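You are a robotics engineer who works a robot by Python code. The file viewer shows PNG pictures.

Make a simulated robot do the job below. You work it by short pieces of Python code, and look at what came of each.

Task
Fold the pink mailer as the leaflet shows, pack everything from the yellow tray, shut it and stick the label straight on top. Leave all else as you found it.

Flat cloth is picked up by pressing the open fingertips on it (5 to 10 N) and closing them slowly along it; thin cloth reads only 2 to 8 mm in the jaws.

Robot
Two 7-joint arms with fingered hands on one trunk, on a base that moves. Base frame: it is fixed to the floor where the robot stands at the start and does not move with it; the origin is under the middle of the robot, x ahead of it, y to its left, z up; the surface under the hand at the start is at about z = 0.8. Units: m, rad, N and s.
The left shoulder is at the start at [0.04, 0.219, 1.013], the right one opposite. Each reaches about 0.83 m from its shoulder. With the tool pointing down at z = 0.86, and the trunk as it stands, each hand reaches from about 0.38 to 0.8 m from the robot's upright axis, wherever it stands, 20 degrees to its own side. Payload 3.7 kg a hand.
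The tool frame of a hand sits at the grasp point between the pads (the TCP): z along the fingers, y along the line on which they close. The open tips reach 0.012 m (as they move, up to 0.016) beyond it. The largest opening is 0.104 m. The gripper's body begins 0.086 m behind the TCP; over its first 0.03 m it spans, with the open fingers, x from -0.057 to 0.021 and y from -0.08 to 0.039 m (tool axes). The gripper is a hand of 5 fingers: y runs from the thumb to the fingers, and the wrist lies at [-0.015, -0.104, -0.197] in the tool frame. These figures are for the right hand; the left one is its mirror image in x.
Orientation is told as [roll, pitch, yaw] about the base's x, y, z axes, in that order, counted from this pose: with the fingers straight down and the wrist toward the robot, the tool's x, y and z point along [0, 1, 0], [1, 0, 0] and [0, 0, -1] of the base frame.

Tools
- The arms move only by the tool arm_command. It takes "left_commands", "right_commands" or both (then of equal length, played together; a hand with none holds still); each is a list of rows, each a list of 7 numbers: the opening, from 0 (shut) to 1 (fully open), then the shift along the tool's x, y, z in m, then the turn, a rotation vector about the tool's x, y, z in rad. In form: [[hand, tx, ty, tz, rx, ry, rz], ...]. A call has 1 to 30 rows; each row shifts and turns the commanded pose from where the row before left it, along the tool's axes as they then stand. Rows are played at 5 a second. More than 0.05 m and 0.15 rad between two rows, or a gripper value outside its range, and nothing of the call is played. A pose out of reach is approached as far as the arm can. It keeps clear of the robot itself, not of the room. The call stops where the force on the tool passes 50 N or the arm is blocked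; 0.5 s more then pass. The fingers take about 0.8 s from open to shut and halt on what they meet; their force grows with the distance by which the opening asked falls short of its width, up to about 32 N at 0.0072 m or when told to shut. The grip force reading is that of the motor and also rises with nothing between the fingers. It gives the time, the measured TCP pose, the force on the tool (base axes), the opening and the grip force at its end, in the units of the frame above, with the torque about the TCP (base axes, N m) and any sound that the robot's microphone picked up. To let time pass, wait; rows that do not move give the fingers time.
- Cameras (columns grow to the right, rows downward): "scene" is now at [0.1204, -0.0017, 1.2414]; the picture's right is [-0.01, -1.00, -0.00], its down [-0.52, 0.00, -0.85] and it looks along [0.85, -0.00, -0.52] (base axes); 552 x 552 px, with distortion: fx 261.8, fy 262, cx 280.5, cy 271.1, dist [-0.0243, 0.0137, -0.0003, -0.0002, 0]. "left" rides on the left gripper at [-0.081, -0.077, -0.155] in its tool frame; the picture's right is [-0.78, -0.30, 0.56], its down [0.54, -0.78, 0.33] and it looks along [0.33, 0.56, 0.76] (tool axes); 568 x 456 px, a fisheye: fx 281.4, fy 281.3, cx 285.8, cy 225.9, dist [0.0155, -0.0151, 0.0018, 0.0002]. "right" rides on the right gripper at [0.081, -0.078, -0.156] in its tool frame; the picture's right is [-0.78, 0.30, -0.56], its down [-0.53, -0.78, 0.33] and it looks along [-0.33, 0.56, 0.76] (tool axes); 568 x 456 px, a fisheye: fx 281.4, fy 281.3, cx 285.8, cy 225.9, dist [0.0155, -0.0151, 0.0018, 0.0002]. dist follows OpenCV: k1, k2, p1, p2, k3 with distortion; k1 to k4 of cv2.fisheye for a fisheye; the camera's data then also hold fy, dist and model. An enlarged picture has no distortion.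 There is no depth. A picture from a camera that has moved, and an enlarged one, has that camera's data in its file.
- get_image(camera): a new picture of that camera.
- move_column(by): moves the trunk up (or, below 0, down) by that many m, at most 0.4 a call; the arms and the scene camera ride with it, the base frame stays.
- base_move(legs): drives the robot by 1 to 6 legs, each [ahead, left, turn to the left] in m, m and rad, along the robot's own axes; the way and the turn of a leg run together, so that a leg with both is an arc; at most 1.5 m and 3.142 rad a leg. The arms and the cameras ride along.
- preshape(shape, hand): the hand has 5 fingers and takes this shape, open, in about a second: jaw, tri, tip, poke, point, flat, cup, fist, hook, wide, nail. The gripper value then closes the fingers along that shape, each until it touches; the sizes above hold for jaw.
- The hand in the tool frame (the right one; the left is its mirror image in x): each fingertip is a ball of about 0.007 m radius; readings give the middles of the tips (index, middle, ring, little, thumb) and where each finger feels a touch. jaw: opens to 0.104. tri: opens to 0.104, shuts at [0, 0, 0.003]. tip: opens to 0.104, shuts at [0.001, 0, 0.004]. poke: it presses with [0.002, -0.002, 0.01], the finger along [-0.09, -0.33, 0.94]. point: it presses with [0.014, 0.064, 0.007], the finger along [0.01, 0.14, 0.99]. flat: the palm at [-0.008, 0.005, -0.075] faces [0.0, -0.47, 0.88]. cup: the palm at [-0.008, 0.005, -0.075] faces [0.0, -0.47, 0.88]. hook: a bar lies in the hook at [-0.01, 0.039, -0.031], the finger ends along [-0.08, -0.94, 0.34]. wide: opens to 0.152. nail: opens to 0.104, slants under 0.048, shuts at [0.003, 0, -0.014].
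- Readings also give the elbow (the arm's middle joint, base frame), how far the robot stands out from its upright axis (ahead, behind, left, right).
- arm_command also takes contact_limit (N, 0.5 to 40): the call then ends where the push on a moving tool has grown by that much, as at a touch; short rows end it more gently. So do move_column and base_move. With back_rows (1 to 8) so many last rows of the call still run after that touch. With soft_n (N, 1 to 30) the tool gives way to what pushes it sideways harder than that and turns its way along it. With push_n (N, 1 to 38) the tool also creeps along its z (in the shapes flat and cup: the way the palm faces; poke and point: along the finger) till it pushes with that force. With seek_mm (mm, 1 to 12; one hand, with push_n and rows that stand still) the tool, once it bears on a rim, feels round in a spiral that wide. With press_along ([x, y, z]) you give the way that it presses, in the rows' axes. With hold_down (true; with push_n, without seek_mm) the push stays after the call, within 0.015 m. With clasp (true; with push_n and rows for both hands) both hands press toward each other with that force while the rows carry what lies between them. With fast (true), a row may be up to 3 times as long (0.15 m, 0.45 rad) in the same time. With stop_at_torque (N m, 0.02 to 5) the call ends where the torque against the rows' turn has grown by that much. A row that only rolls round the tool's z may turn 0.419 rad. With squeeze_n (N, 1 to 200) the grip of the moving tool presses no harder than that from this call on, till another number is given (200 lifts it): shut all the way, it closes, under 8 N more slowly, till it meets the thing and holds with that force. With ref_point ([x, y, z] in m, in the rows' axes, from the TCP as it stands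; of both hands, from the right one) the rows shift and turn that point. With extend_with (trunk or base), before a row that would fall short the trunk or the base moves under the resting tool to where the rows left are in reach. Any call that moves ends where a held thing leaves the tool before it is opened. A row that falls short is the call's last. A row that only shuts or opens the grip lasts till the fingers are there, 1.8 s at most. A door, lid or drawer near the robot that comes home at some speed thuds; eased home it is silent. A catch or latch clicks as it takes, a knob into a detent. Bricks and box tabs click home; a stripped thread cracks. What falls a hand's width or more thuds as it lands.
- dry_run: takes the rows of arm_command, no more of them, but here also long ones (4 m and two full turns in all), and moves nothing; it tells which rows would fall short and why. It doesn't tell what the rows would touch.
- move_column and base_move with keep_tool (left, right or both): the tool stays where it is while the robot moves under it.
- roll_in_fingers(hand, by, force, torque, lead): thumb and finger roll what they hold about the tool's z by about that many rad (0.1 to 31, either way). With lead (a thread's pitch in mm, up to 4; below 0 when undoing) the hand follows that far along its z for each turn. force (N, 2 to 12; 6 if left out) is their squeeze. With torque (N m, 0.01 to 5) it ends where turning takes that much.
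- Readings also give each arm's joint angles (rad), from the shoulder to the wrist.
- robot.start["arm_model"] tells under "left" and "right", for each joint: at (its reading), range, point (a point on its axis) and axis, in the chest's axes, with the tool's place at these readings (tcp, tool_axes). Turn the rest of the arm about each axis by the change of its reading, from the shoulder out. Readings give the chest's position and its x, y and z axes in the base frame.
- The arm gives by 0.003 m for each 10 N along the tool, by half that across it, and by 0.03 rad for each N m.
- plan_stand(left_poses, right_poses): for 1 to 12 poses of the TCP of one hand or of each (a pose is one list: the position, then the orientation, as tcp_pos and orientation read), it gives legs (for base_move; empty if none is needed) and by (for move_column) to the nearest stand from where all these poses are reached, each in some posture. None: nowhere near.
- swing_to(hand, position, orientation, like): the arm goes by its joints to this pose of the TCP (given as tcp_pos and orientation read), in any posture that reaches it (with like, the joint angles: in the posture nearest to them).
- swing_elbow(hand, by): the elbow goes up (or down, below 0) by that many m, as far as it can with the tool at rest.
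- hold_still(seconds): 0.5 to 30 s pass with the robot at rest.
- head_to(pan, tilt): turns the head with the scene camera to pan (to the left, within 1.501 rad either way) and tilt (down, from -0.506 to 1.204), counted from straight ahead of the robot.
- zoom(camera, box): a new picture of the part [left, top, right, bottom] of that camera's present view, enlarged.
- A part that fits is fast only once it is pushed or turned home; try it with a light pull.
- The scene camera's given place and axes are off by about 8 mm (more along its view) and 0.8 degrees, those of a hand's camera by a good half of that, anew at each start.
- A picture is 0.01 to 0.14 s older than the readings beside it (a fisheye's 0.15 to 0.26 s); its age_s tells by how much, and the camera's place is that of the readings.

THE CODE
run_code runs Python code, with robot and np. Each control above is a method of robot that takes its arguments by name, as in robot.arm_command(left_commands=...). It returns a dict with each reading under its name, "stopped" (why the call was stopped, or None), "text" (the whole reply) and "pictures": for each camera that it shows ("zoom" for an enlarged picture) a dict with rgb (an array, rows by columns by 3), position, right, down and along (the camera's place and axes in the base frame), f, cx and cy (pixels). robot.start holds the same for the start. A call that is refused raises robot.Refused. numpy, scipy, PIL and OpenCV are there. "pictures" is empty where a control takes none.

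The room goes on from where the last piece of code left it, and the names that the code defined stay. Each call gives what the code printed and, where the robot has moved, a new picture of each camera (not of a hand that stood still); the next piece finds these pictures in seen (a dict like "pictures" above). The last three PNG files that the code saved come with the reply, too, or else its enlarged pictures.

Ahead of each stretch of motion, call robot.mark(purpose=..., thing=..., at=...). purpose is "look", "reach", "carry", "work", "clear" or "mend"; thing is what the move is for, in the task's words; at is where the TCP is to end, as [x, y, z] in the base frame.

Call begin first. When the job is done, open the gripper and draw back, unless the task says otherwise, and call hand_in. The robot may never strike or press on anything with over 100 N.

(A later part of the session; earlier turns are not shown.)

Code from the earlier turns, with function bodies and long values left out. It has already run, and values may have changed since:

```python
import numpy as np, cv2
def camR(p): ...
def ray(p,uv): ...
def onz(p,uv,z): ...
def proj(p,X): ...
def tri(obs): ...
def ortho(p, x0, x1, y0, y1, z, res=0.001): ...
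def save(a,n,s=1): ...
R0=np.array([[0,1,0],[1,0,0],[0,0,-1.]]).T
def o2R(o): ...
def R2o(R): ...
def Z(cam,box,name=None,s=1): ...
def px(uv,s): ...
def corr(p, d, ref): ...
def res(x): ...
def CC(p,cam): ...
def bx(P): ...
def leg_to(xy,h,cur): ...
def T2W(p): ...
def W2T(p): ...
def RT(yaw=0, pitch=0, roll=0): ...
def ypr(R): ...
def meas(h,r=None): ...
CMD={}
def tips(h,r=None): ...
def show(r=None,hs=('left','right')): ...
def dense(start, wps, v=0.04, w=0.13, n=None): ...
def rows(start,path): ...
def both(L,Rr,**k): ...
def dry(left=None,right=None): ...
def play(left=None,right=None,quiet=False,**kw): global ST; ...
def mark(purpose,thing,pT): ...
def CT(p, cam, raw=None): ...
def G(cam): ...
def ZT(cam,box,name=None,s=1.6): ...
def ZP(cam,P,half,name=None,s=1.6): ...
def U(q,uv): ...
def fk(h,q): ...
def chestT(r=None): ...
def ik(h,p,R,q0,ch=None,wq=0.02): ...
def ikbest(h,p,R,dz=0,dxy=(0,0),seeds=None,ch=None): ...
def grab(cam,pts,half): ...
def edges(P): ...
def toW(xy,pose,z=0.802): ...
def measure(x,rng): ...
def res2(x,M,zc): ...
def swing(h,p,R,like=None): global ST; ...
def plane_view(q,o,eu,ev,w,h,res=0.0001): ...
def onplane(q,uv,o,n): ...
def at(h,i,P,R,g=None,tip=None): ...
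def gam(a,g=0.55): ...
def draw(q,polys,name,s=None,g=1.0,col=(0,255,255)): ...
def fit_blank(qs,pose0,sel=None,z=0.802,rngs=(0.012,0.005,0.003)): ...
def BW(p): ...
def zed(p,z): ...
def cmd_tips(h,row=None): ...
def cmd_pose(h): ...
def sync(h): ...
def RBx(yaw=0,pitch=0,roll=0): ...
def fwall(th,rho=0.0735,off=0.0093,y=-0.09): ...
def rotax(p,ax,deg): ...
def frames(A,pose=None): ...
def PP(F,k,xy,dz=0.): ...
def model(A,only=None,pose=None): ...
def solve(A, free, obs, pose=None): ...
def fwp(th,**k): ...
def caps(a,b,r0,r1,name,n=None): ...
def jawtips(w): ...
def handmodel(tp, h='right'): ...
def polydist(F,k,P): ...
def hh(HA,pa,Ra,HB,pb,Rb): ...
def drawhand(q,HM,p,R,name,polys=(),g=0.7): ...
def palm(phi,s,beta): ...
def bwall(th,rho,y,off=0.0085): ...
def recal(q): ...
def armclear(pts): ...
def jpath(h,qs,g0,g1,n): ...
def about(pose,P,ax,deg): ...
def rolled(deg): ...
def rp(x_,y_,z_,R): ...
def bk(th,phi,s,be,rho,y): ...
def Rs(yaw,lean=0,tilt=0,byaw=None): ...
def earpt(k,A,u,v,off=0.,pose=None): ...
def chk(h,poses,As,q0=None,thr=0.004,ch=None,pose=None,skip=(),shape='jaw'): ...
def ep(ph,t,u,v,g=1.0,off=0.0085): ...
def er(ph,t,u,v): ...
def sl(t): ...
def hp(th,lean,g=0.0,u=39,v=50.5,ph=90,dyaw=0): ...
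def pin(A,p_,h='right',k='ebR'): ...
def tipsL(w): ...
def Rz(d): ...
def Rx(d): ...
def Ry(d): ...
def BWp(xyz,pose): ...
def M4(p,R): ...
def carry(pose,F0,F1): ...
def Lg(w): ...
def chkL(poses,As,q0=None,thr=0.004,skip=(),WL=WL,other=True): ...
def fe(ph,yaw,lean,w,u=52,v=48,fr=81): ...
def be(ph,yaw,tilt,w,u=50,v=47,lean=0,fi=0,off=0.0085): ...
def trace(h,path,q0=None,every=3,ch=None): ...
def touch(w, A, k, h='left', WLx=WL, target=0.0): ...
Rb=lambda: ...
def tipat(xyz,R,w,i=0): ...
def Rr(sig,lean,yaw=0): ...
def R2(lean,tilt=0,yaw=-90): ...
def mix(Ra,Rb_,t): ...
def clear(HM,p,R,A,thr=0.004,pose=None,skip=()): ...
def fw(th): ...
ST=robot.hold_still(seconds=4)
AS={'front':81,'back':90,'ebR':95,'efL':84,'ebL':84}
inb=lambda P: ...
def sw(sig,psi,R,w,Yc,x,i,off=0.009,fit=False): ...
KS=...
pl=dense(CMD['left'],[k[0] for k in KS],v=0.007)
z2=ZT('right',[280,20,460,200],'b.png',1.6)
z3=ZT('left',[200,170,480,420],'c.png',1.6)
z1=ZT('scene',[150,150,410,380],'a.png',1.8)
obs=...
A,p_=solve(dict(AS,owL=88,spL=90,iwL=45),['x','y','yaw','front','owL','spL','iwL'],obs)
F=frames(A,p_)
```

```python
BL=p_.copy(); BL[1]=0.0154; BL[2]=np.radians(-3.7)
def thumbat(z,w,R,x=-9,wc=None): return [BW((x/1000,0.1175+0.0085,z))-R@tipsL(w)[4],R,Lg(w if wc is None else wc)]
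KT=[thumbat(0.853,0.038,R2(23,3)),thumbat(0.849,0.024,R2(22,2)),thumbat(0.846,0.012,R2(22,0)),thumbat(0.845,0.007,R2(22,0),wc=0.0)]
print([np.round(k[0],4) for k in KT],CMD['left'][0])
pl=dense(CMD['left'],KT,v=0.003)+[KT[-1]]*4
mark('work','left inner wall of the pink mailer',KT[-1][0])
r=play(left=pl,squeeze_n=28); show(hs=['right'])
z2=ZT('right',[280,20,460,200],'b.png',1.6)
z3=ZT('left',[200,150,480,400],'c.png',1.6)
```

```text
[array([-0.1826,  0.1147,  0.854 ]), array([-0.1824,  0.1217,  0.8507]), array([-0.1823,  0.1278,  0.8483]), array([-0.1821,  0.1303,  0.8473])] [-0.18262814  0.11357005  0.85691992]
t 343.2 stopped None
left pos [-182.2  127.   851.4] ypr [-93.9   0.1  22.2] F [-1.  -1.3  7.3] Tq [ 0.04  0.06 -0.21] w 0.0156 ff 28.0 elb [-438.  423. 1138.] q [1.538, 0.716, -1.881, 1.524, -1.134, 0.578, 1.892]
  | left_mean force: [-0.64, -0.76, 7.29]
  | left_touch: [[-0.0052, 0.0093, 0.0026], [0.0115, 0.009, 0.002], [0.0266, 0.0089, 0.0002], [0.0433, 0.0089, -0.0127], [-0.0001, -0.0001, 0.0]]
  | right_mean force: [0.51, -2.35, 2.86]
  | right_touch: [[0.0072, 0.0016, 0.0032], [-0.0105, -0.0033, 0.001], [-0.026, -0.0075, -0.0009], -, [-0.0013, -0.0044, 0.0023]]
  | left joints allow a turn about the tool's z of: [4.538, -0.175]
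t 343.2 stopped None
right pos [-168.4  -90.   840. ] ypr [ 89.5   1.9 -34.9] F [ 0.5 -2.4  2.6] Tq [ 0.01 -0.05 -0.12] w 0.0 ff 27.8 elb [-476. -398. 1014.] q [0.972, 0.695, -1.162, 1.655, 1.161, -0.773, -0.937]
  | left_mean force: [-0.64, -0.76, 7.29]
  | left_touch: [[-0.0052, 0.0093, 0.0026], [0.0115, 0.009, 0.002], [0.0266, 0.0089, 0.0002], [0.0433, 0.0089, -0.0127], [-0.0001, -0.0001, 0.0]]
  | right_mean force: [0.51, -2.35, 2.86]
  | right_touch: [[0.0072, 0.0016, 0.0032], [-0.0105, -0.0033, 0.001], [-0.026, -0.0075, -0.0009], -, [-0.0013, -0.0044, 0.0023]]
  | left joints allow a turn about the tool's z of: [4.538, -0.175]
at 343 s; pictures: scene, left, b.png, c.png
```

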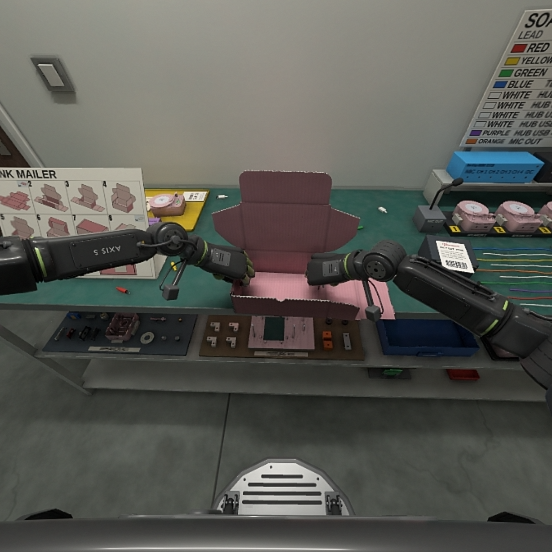

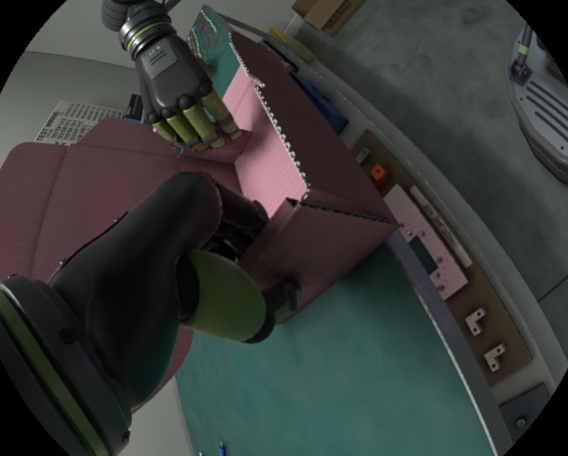

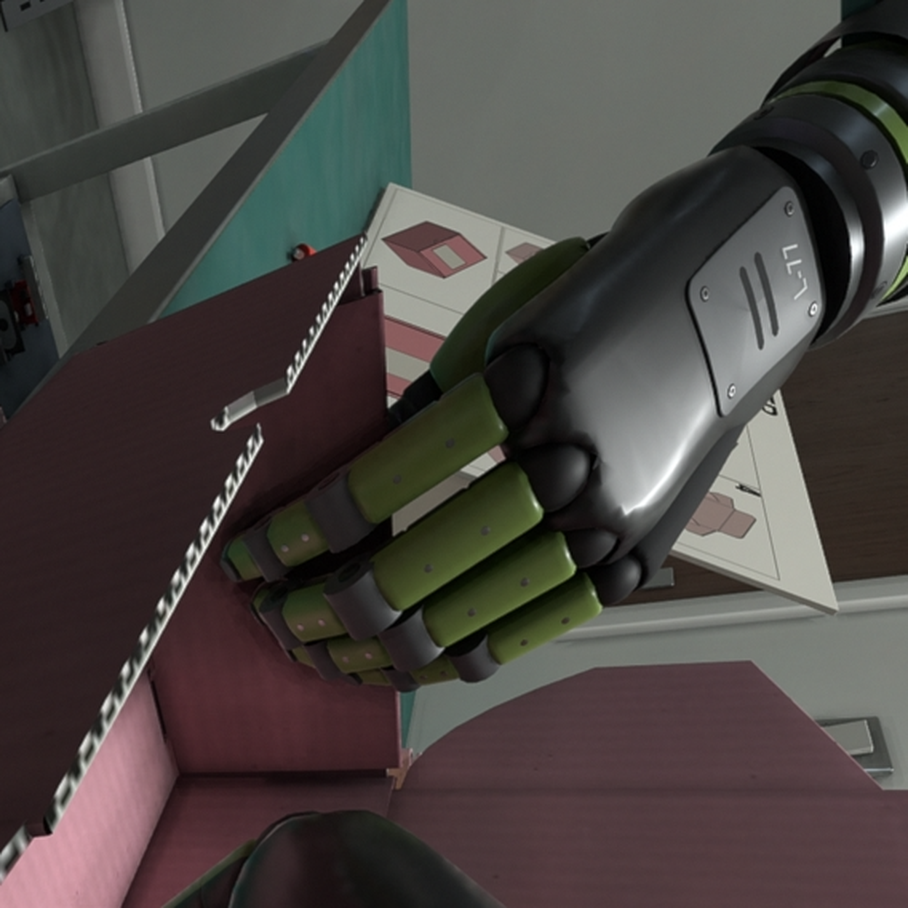

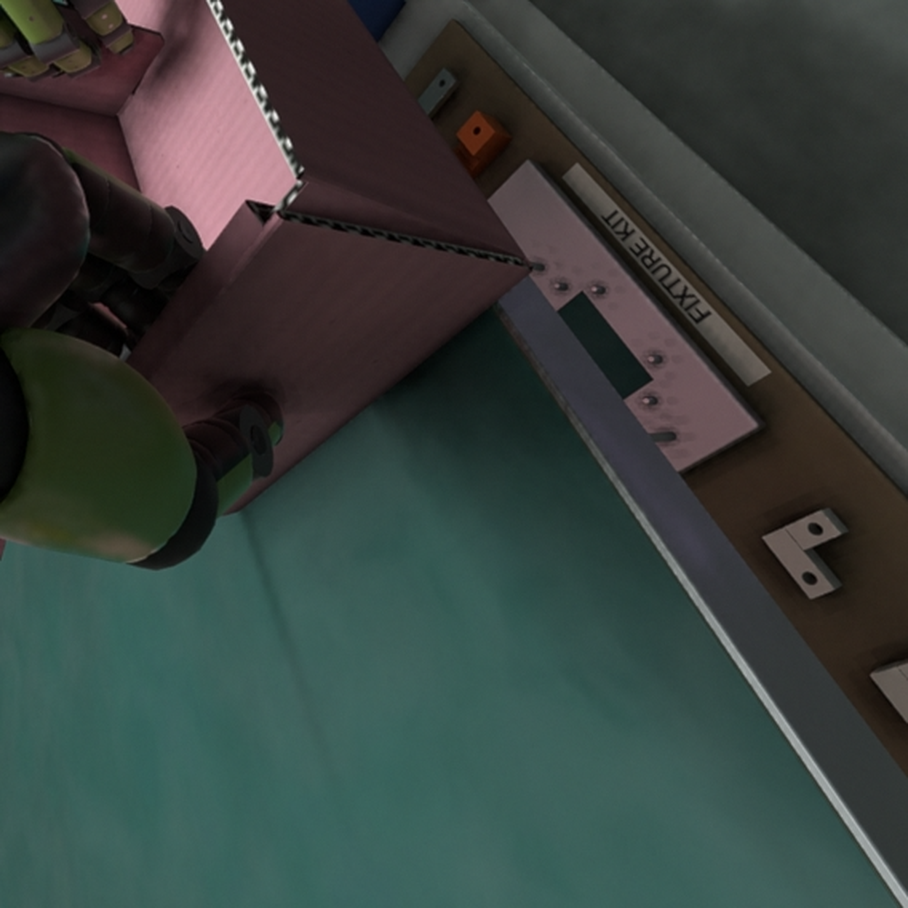

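```python
print(r['text'])
z2=ZT('right',[300,130,350,180],'a.png',1.6)
z1=ZP('scene',BW((0.0,0.11,0.82)),25,'b.png',1.6)
```

```text
t: 343.2
left_tcp_pos: [0.5085, 0.0726, 0.8514]
left_orientation: [0.388, 0.002, -1.963]
left_force: [-1.4, -0.9, 7.3]
left_mean force: [-0.64, -0.76, 7.29]
left_torque: [0.06, 0.04, -0.21]
left_grip_width: 0.0156
left_finger_force: 28.0
left_shape: wide
left_fingertips: [[-0.006, 0.0134, 0.003], [0.0122, 0.0126, 0.0025], [0.026, 0.0143, -0.0002], [0.0432, 0.0139, -0.0119], [-0.0005, -0.005, 0.0001]]
left_touch: [[-0.0052, 0.0093, 0.0026], [0.0115, 0.009, 0.002], [0.0266, 0.0089, 0.0002], [0.0433, 0.0089, -0.0127], [-0.0001, -0.0001, 0.0]]
left_joint angles: [1.538, 0.716, -1.881, 1.524, -1.134, 0.578, 1.892]
left_elbow: [0.36, 0.4347, 1.1376]
right_tcp_pos: [0.4526, -0.1375, 0.84]
right_orientation: [-0.609, 0.034, 1.238]
right_force: [-0.3, -2.4, 2.6]
right_mean force: [0.51, -2.35, 2.86]
right_torque: [-0.01, -0.05, -0.12]
right_grip_width: 0.0
right_finger_force: 27.8
right_shape: jaw
right_fingertips: [[0.0057, 0.0053, 0.0039], [-0.0122, 0.0016, 0.0032], [-0.0275, -0.0024, -0.0003], [-0.042, 0.0003, -0.0118], [0.0009, -0.0072, 0.0009]]
right_touch: [[0.0072, 0.0016, 0.0032], [-0.0105, -0.0033, 0.001], [-0.026, -0.0075, -0.0009], -, [-0.0013, -0.0044, 0.0023]]
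right_joint angles: [0.972, 0.695, -1.162, 1.655, 1.161, -0.773, -0.937]
right_elbow: [0.0634, -0.3315, 1.0144]
left joints allow a turn about the tool's z of: [4.538, -0.175]
trunk travel left (down, up): [-0.388, 0.083]
robot x, y, heading: [-0.05, 0.1358, -0.319]
stands out: [0.601, 0.351, 0.487, 0.485]
chest position: [-0.0491, 0.1368, 1.15]
chest axes: [[0.9481, -0.318, -0.0014], [0.318, 0.9481, 0.0006], [0.0011, -0.0011, 1.0]]
head pan, tilt: [0.002, 0.799]
at 343 s; pictures: a.png, b.png
```

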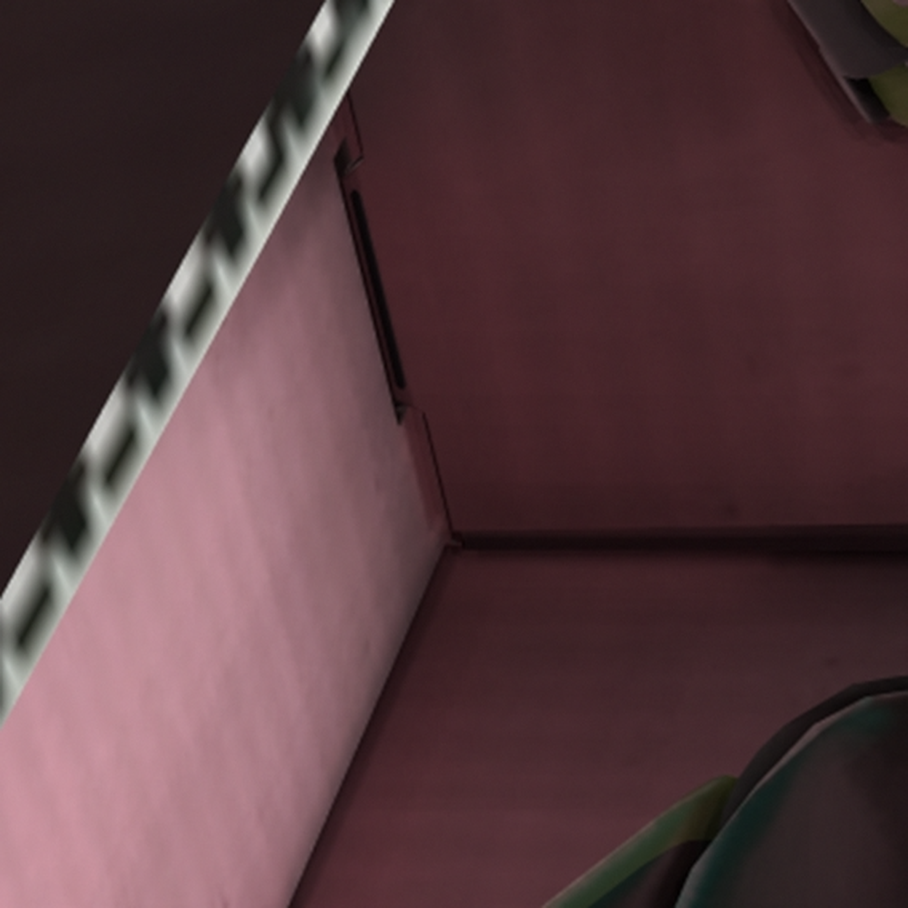

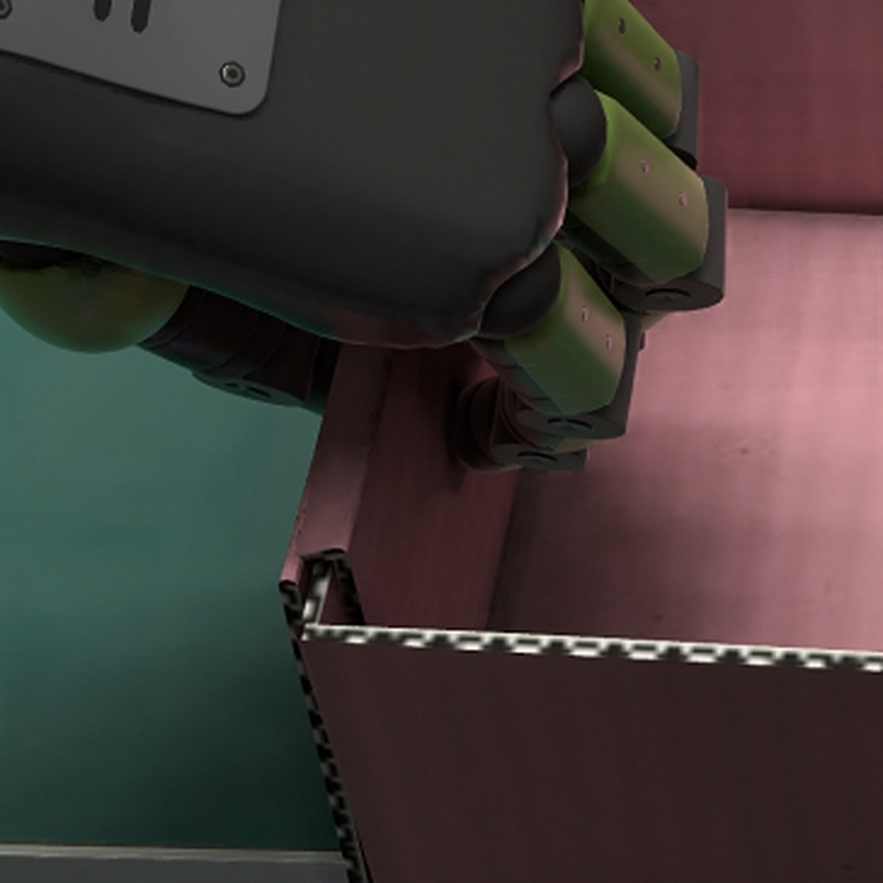

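```python
w=[CMD['left'][0]+[0,0.0,-0.014],CMD['left'][1],0.0]
mark('work','left inner wall of the pink mailer',w[0])
r=play(left=dense(CMD['left'],[w],v=0.002),contact_limit=25)
z2=ZT('right',[300,130,350,180],'a.png',1.6)
```

```text
t 344.8 stopped None
left pos [-180.8  127.2  848.8] ypr [-93.8  -0.2  22.8] F [-5.4  3.2 26.2] Tq [-0.04 -0.   -0.24] w 0.015 ff 27.9 elb [-443.  422. 1133.] q [1.522, 0.712, -1.876, 1.517, -1.134, 0.562, 1.878]
  | left_touch: [[-0.0064, 0.0083, 0.0015], [0.0117, 0.008, 0.0017], [0.0282, 0.0085, -0.0009], [0.0432, 0.0083, -0.0135], [0.0002, -0.0008, 0.0002]]
  | right_touch: [[0.0074, 0.003, 0.0022], [-0.011, -0.004, 0.0038], [-0.0258, -0.007, -0.0013], -, [-0.0007, -0.0041, 0.0023]]
  | left joints allow a turn about the tool's z of: [4.538, -0.175]
at 345 s; pictures: scene, a.png
```

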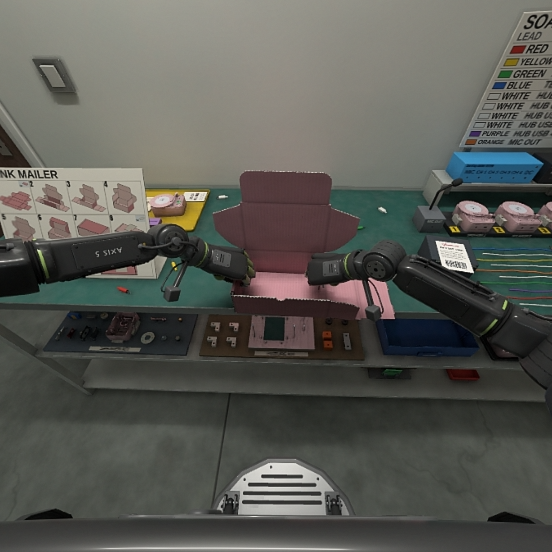

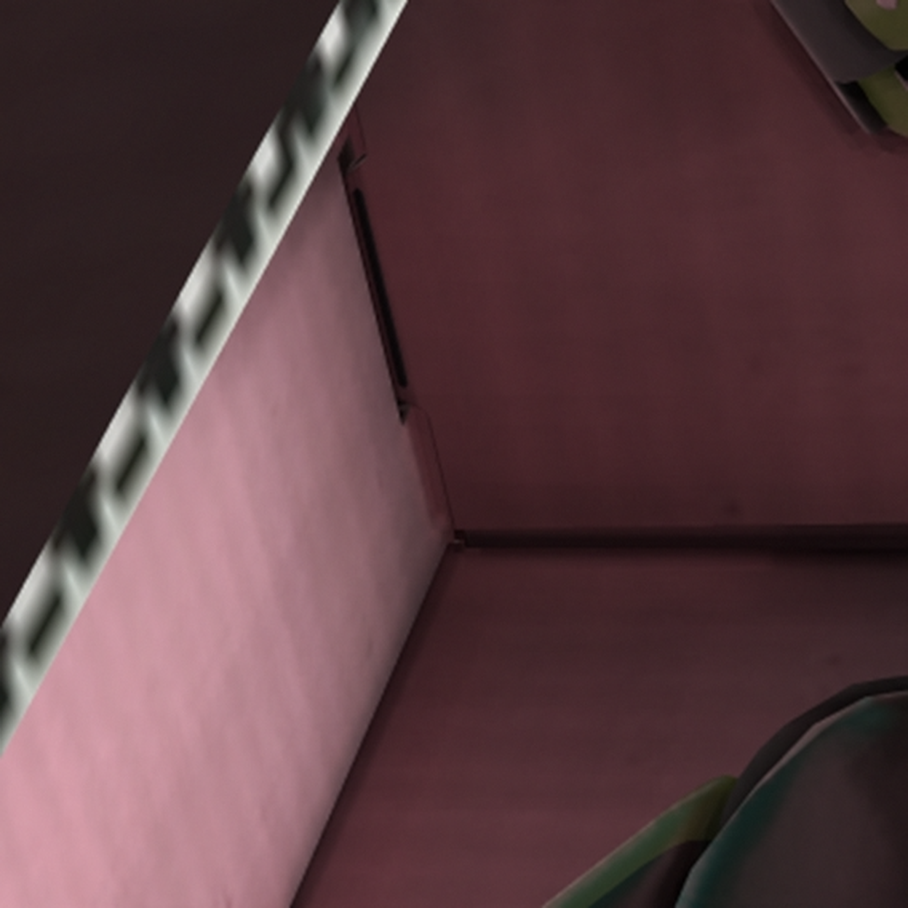

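```python
def boost(q,name,g=0.5,gain=1.0,s=None):
    a=(np.clip(q['rgb'].astype(float)/255*gain,0,1)**g*255).astype(np.uint8); save(a,name,s or q.get('s',1.6))
z2=ZT('right',[310,133,346,169],None,1.6); boost(z2,'a.png',0.55,1.5)
z3=ZT('left',[265,175,325,235],None,1.6); boost(z3,'b.png',0.55,1.3)
z1=ZP('scene',BW((-0.065,0.114,0.875)),12,None,1.6); boost(z1,'c.png',0.6,1.3)
```

```text
at 345 s; pictures: a.png, b.png, c.png
```

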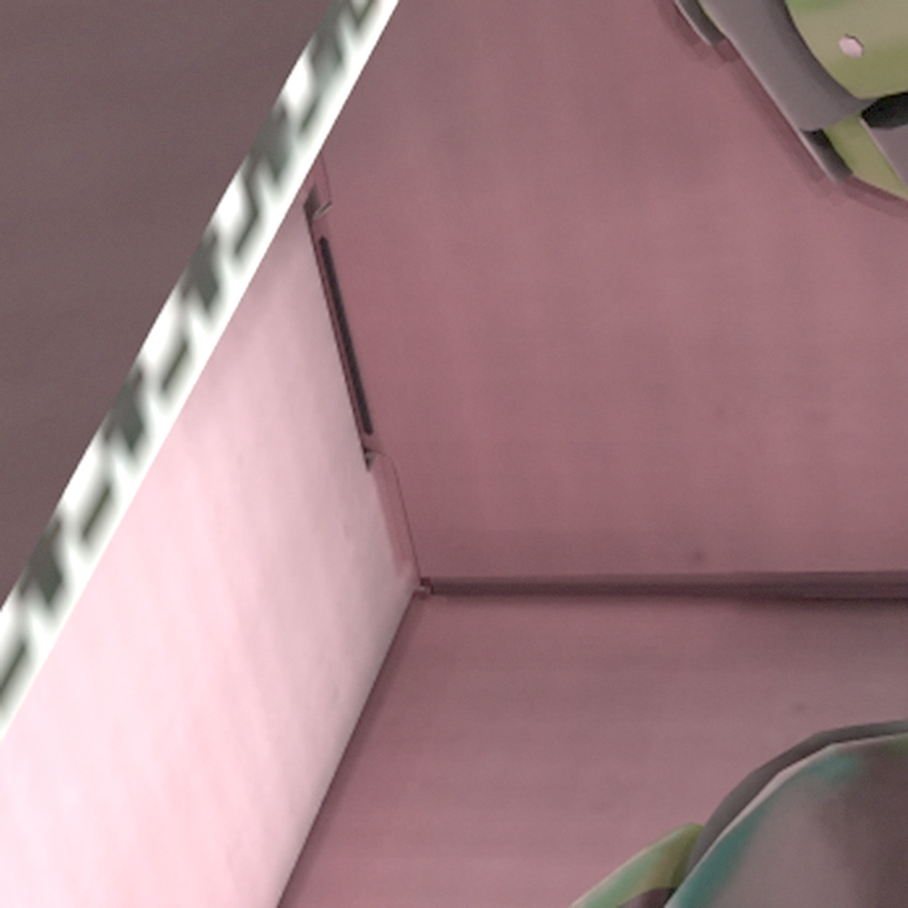

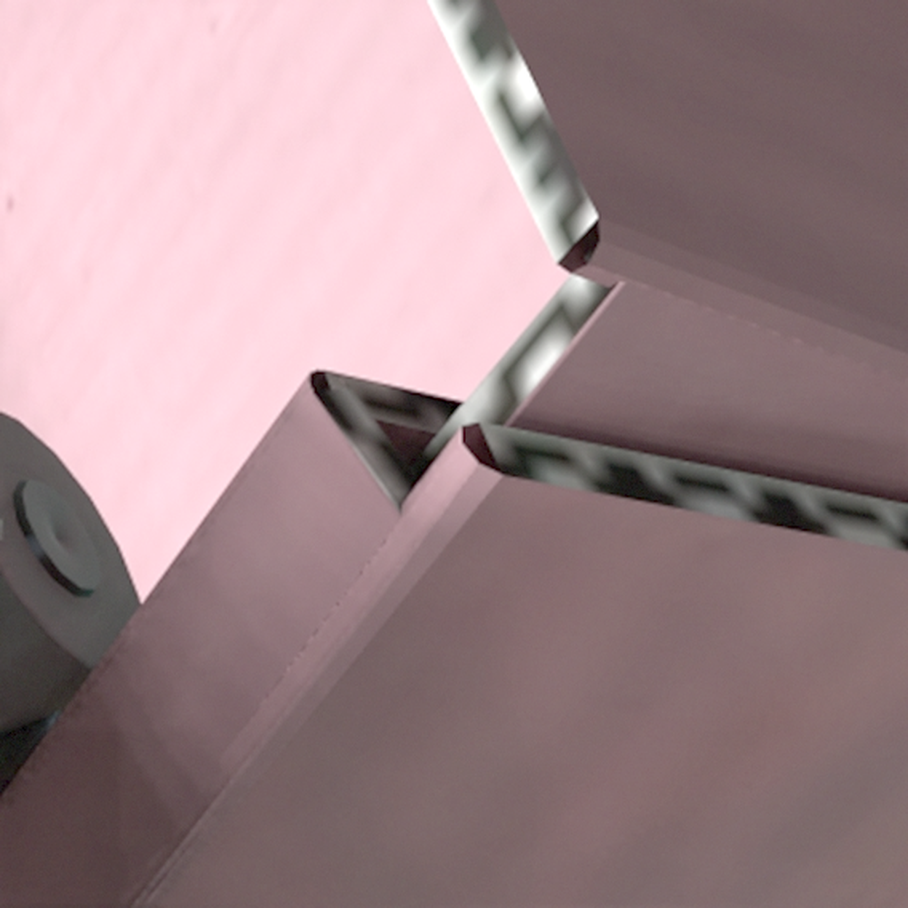

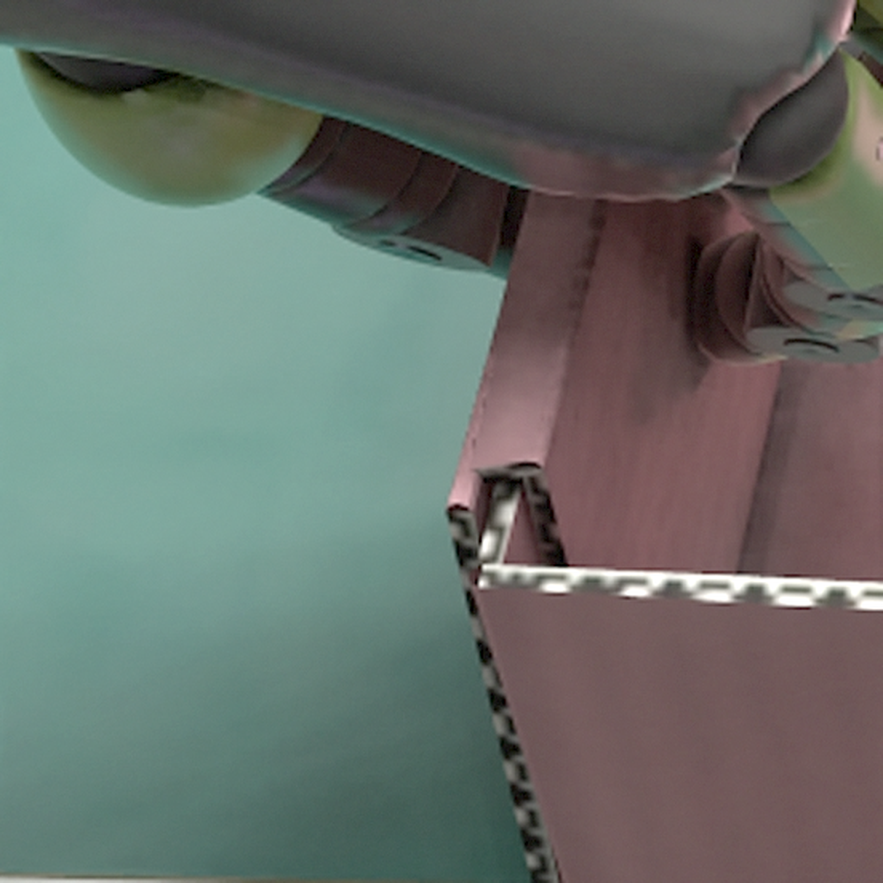

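```python
c=CMD['left']; pm,Rm=meas('left')
w0=[pm+[0,0.001,-0.006],c[1],0.0]
w1=[pm+[0.003,0.001,-0.016],R2(32,0),0.0]
w2=[w1[0]+[0,0,-0.016],w1[1],0.0]
r=play(left=[w0,w0,w0]+dense(w0,[w1],v=0.003,w=0.05),squeeze_n=8)
r=play(left=dense(CMD['left'],[w2],v=0.002),contact_limit=18)
print(tips('left'))
z2=ZT('right',[300,130,350,180],None,1.6); boost(z2,'a.png',0.55,1.5)
```

```text
t 346.7 stopped None
left pos [-178.2  126.3  834. ] ypr [-94.   -0.3  32.1] F [-1.5  0.4  5.5] Tq [-0.02 -0.05 -0.04] w 0.0145 ff 8.2 elb [-450.  433. 1132.] q [1.52, 0.747, -1.96, 1.613, -1.318, 0.337, 1.946]
  | left_touch: [[-0.0058, 0.0076, 0.0034], [0.0114, 0.0079, 0.0029], -, [0.0426, 0.0077, -0.012], [0.0, -0.0026, 0.0011]]
  | right_touch: [[0.0062, 0.0022, 0.0031], [-0.01, -0.0028, 0.0031], [-0.0254, -0.0077, -0.0019], -, [-0.001, -0.005, 0.0032]]
  | left joints allow a turn about the tool's z of: [4.363, 0.0]
t 348.7 stopped None
left pos [-177.   125.6  823.9] ypr [-93.7  -0.2  31.8] F [-3.  1. 13.] Tq [ 0.09  0.35 -0.02] w 0.0146 ff 8.4 elb [-445.  427. 1122.] q [1.485, 0.737, -1.946, 1.585, -1.302, 0.333, 1.916]
  | left_touch: [[-0.0056, 0.008, 0.0025], [0.0108, 0.0072, 0.0031], -, [0.0428, 0.0089, -0.0112], [-0.0003, -0.0027, 0.0015]]
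  | right_touch: [[0.0057, 0.0028, 0.003], [-0.0106, -0.0031, 0.0034], [-0.0263, -0.0071, -0.0026], -, [-0.001, -0.0041, 0.0025]]
  | left joints allow a turn about the tool's z of: [4.189, 0.0]
[[-0.18151013  0.11270412  0.8181357 ]
 [-0.16678447  0.11239071  0.8276097 ]
 [-0.15476512  0.1099497   0.83762153]
 [-0.14821593  0.11110604  0.8567994 ]
 [-0.17582843  0.13259895  0.82312709]]
at 349 s; pictures: scene, left, a.png
```

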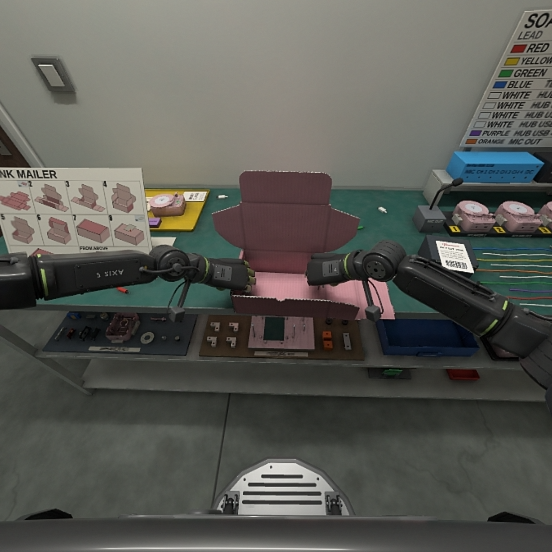

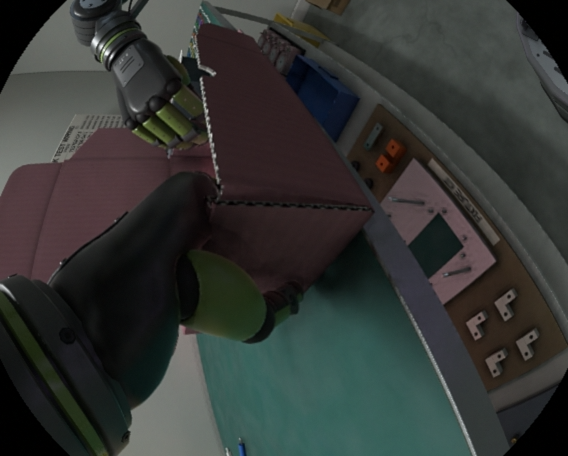

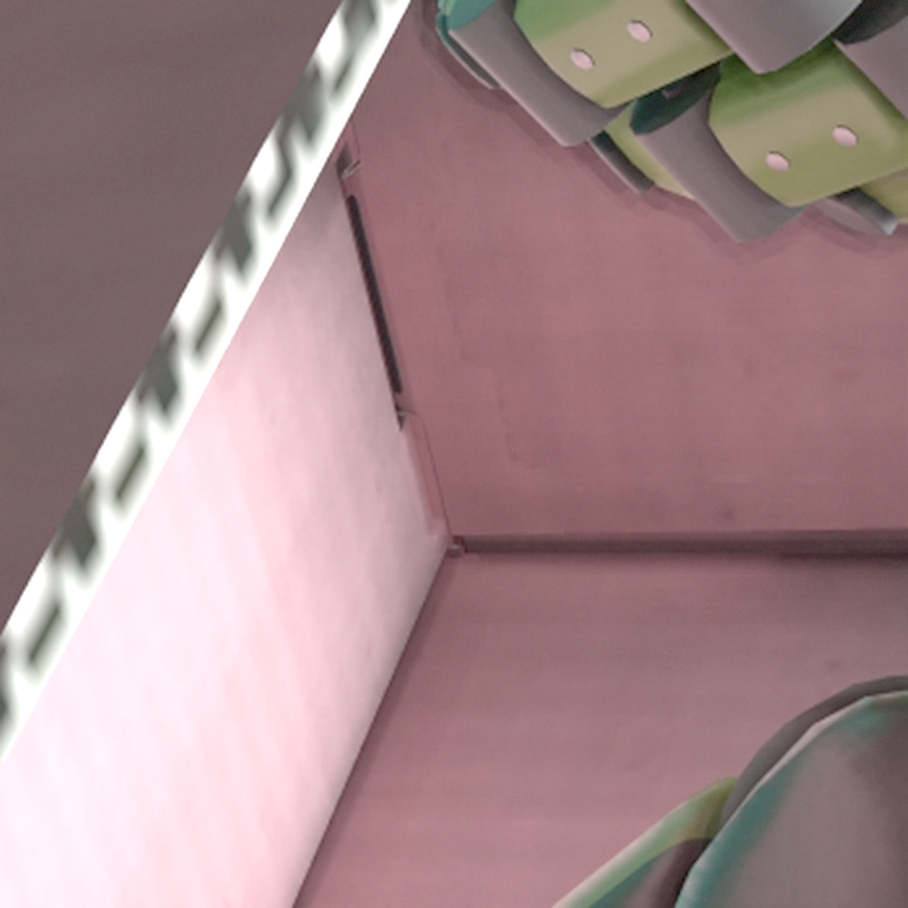

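```python
w=[CMD['left'][0]+[0.001,0.0,-0.009],CMD['left'][1],0.0]
r=play(left=dense(CMD['left'],[w],v=0.0015)+[w]*2,contact_limit=17)
z2=ZT('right',[300,130,350,180],None,1.6); boost(z2,'a.png',0.55,1.5)
z3=ZT('left',[170,150,270,250],None,1.6); boost(z3,'b.png',0.55,1.3)
```

```text
t 350.8 stopped None
left pos [-177.8  125.   821. ] ypr [-93.5  -0.4  31.2] F [-3.3  0.9 25.7] Tq [0.18 0.91 0.14] w 0.0143 ff 8.2 elb [-443.  425. 1119.] q [1.475, 0.726, -1.939, 1.567, -1.288, 0.342, 1.909]
  | left_mean force: [-2.68, 2.35, 26.1]
  | left_touch: [[-0.0066, 0.0058, 0.0029], [0.011, 0.0062, 0.0029], -, [0.0413, 0.0071, -0.0117], [-0.0003, -0.0025, 0.0004]]
  | right_mean force: [1.15, -2.7, 1.2]
  | right_touch: [[0.0063, 0.0019, 0.0033], [-0.0105, -0.0035, 0.0032], [-0.0264, -0.0067, -0.0018], -, [0.0003, -0.0037, 0.0036]]
  | left joints allow a turn about the tool's z of: [4.189, 0.0]
  | heard: click, click
at 351 s; pictures: scene, a.png, b.png
```

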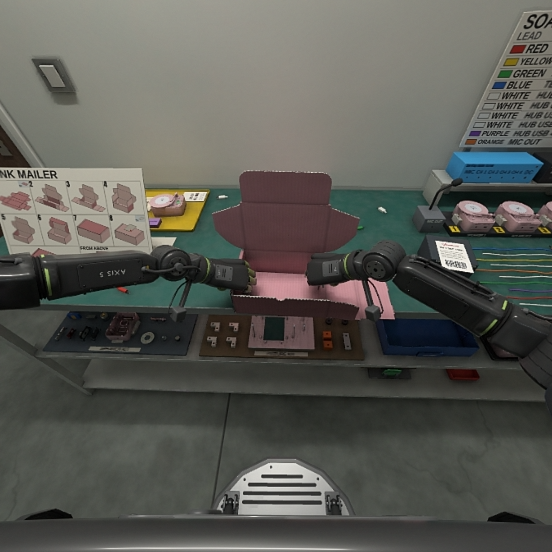

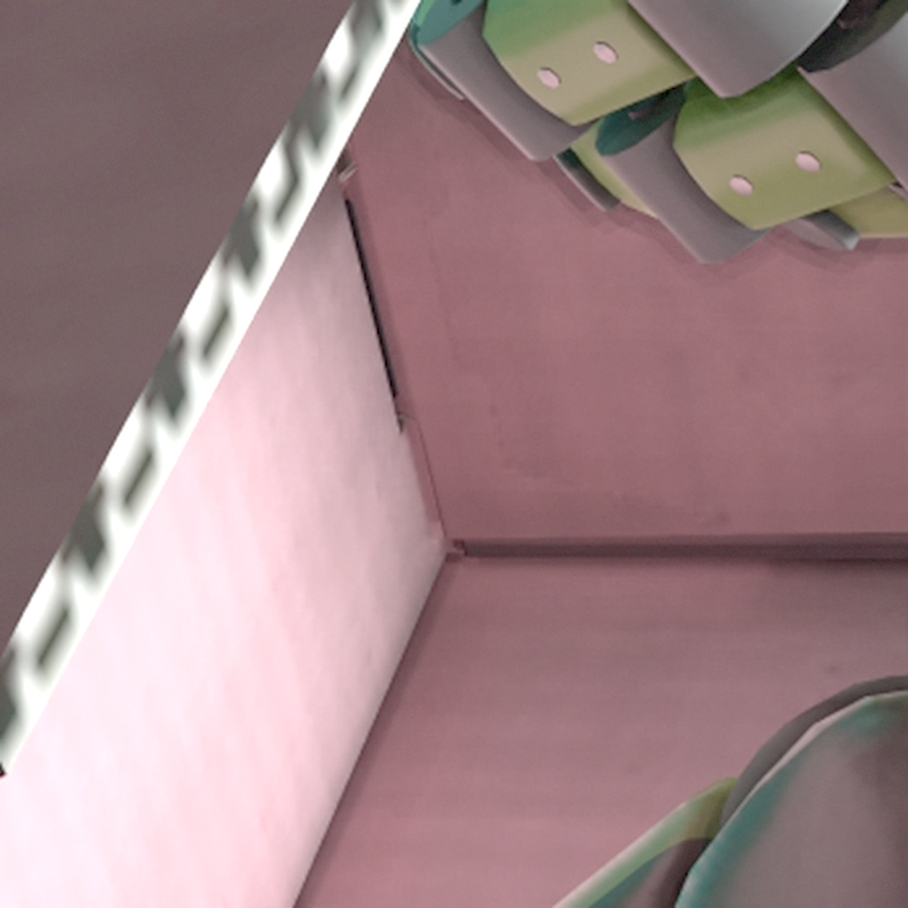

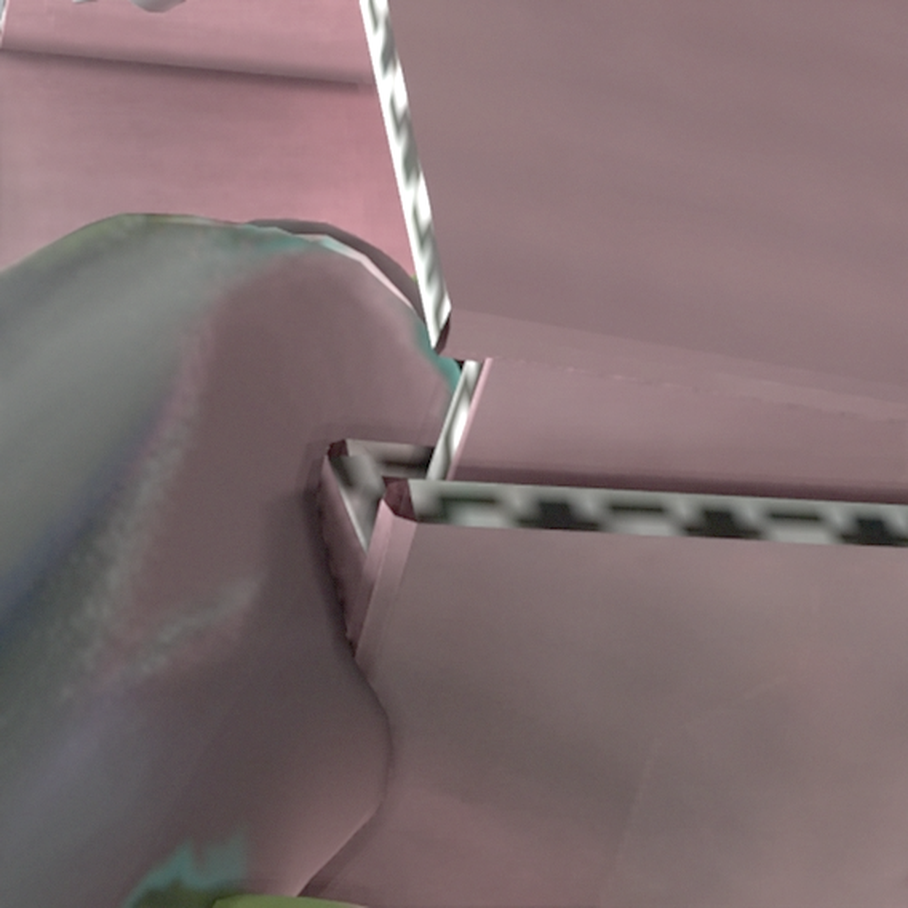

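```python
z1=ZT('scene',[150,150,410,380],'a.png',1.8)
def R2r(lean,tilt=0,yaw=90): return Rb()@Ry(-lean)@Rx(tilt)@Rz(yaw)@R0
WR=0.104
def Rg(w): return w/WR
def tipR(xyz,R,w,i=4): return [BW(xyz)-R@jawtips(w)[i],R,Rg(w)]
def chkR(poses,As,q0=None,thr=0.004,skip=()):
    q=np.array(ST['right_joint angles'] if q0 is None else q0); HO=handmodel(np.array(ST['left_fingertips'])*[-1,1,1],'left')
    for w,A in zip(poses,As if isinstance(As,list) else [As]*len(poses)):
        for _ in range(3): q,e,pts=ik('right',w[0],w[1],q)
        HM=handmodel(jawtips(WR*w[2]+0.001),'right')
        print(np.round(w[0]*1000),'q',q.round(2),'e%.0f'%(e*1000),'elb',(pts[3]*1000).round(),clear(HM,w[0],w[1],A,thr,None,skip),armclear(pts),hh(HM,w[0],w[1],HO,*meas('left')))
    return q
```

```text
at 351 s; pictures: a.png
```

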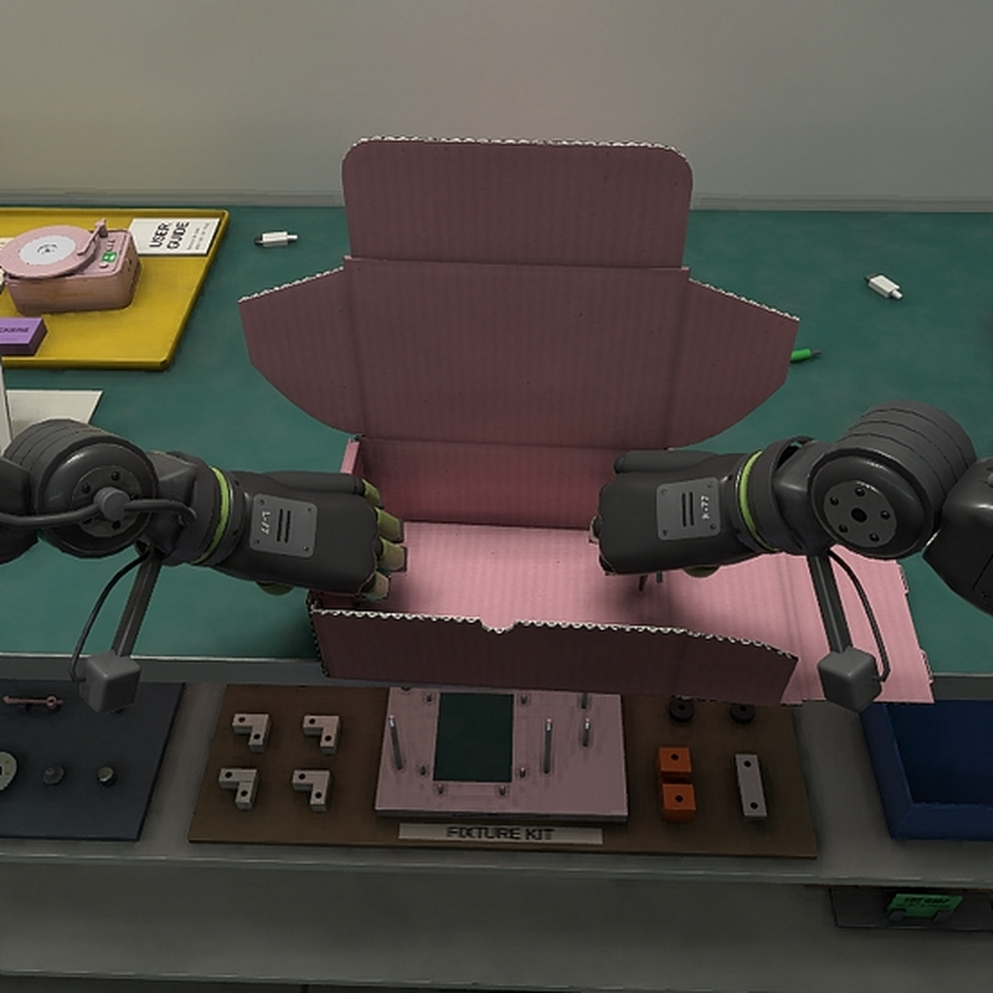

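```python
obs=[(z1,(800,321),'wR',(268.4,-180.5)),(z1,(238,300),'wL',(268.4,180.5)),(z1,(933,701),'iwR',(-69.9,-288.6)),(z1,(803,703),'owR',(-75.4,-201.5)),(z1,(798,659),'efR',(-138.8,-184.4)),(z1,(312,610),'front',(-156.7,115.3)),(z1,(498,629),'front',(-146,0)),(z1,(327,675),'base',(-74.2,117.5)),(z1,(361,437),'back',(157,115.3))]
AS={'front':83,'back':88,'ebR':90,'efL':90,'ebL':90,'owL':90,'spL':90,'iwL':90}
A,p_=solve(AS,['x','y','yaw','front','back'],obs); BL=p_.copy(); AS=dict(A); print(pin(A,p_))
def fr(ph,R,w,u=54,v=52):
    A=dict(AS,efR=ph); P=[earpt('efR',A,u,v,0.009)-R@jawtips(w)[4],R,Rg(w)]; return touch(P,A,'efR','right',WR),A
KF=[fr(-8,R2r(36,30),0.09),fr(20,R2r(35,30),0.09),fr(50,R2r(32,28),0.085),fr(85,R2r(28,26),0.07),fr(120,R2r(20,26),0.055),fr(153,R2r(12,28),0.05)]
c=CMD['right']; o=[c[0]+[0,0,0.002],c[1],Rg(0.03)]
up=tipR((-0.015,-0.145,0.905),R2r(36,12),0.05); up2=tipR((-0.085,-0.165,0.905),R2r(36,24),0.08); dn=tipR((-0.104,-0.167,0.875),R2r(36,29),0.09)
Wp=[up+[0.02],up2+[0.03],dn+[0.015],KF[0][0]+[0.012]]
_=chkR([o]+Wp+[k[0] for k in KF[1:]],[AS]*5+[k[1] for k in KF[1:]],thr=0.008)
pa=[o,o]+dense(o,Wp+[k[0]+[0.012] for k in KF[1:]]); print(len(pa),dry(right=pa))
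print([c for w in pa[:12] for c in clear(handmodel(jawtips(WR*w[2])),w[0],w[1],AS,0.003)])
```

```text
{'x': -179.6, 'y': 7.0, 'yaw': -4.1, 'front': 82.2, 'back': 88.4} res mm [1.2 1.  2.  0.4 3.1 1.3 1.3 1.6 3.3]
[ 34.8 -56.6  17.7]
[-168.  -90.  839.] q [ 0.98  0.68 -1.17  1.63  1.18 -0.78 -0.97] e0 elb [-476. -395. 1015.] ['ebR:thumb3 -5(109,-169,-4)'] [] middle1-middle1 103
[-208. -104.  913.] q [ 0.93  0.89 -1.03  1.85  1.46 -0.7  -1.07] e0 elb [-517. -444. 1033.] [] [] middle2-ring1 147
[-286. -108.  923.] q [ 0.68  1.07 -0.88  2.05  1.81 -0.59 -1.39] e0 elb [-580. -480. 1032.] [] [] middle3-middle1 166
[-308. -106.  898.] q [ 0.49  1.07 -0.79  2.04  1.99 -0.57 -1.66] e0 elb [-603. -480. 1013.] [] [] middle3-index1 166
[-303. -105.  875.] q [ 0.45  1.02 -0.77  1.96  2.03 -0.6  -1.78] e0 elb [-604. -471.  997.] ['efR:thumb3 7(-128,-166,-16)'] [] ring3-index1 159
[-277. -109.  879.] q [ 0.52  0.97 -0.77  1.87  2.05 -0.67 -1.76] e0 elb [-586. -462.  993.] ['efR:thumb3 -0(-128,-168,-9)'] [] middle3-index1 154
[-249. -100.  881.] q [ 0.64  0.9  -0.84  1.78  1.98 -0.71 -1.63] e0 elb [-557. -447.  993.] ['front:index3 6(-168,-66,10)', 'efR:thumb3 0(-128,-168,-9)'] [] middle3-middle1 138
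[-227.  -81.  880.] q [ 0.76  0.81 -0.91  1.69  1.89 -0.74 -1.49] e0 elb [-527. -428.  994.] ['efR:thumb3 -0(-128,-167,-9)'] [] middle3-middle1 118
[-223.  -56.  878.] q [ 0.83  0.73 -0.96  1.61  1.89 -0.8  -1.35] e0 elb [-503. -408.  995.] ['efR:thumb3 0(-128,-167,-9)'] [] middle3-middle1 98
[-237.  -34.  876.] q [ 0.85  0.68 -0.98  1.58  1.93 -0.84 -1.26] e0 elb [-494. -396.  991.] ['efR:thumb3 0(-128,-167,-9)'] [] middle3-middle1 82
25 every row is in reach
right fingertips at the last pose, as now bent (base frame): [[0.403, -0.054, 0.876], [0.418, -0.063, 0.878], [0.43, -0.075, 0.884], [0.439, -0.082, 0.897], [0.404, -0.068, 0.873]]
['ebR:thumb3 -5(109,-169,-4)', 'ebR:thumb3 -5(109,-169,-4)', 'ebR:thumb3 -0(132,-172,-9)']
at 351 s; pictures: scene
```

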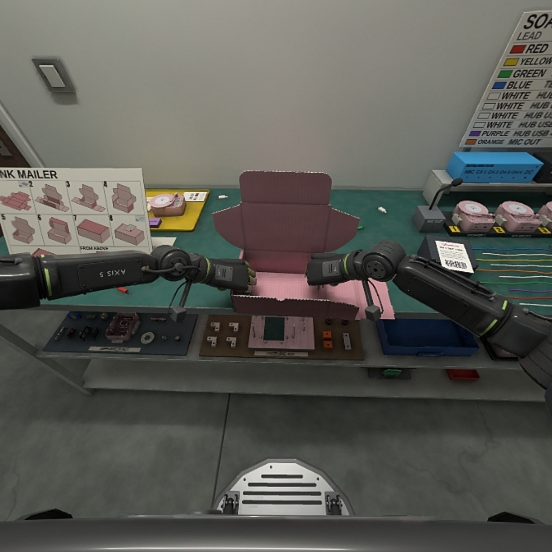

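```python
o1=[c[0]+[0,-0.005,0.001],c[1],Rg(0.02)]; o2=[c[0]+[0,-0.012,0.006],c[1],Rg(0.034)]
mark('clear','right back ear of the pink mailer',up[0])
r=play(right=[o1,o2]+dense(o2,Wp),quiet=True); print(r['stopped'],r.get('heard'))
mark('work','right front ear of the pink mailer',KF[-1][0][0])
r=play(right=dense(CMD['right'],[k[0] for k in KF[1:]],v=0.012)); show(hs=['left'])
z1=ZT('scene',[150,150,410,380],'a.png',1.8)
```

```text
None None
t 356.8 stopped None
right pos [-244.7  -32.2  883.9] ypr [ 94.1 -27.8 -13.5] F [-10.5  -7.8   6.3] Tq [-0.28  0.1   0.54] w 0.0321 ff 8.5 elb [-492. -401. 1001.] q [0.883, 0.707, -1.03, 1.599, 1.991, -0.829, -1.283]
  | left_touch: [[-0.0093, 0.0076, 0.0091], -, -, -, [0.0019, -0.013, 0.0039]]
  | right_touch: [[0.0028, 0.0091, 0.0078], -, -, -, [-0.0018, -0.0234, -0.016]]
  | right joints allow a turn about the tool's z of: [0.349, -2.443]
t 356.8 stopped None
left pos [-175.8  129.8  816.3] ypr [-92.8   0.7  31.3] F [ 0.3  2.6 17.8] Tq [0.92 0.62 0.65] w 0.013 ff 8.0 elb [-442.  426. 1124.] q [1.485, 0.719, -1.967, 1.562, -1.319, 0.326, 1.944]
  | left_touch: [[-0.0093, 0.0076, 0.0091], -, -, -, [0.0019, -0.013, 0.0039]]
  | right_touch: [[0.0028, 0.0091, 0.0078], -, -, -, [-0.0018, -0.0234, -0.016]]
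  | right joints allow a turn about the tool's z of: [0.349, -2.443]
at 357 s; pictures: scene, right, left, a.png
```

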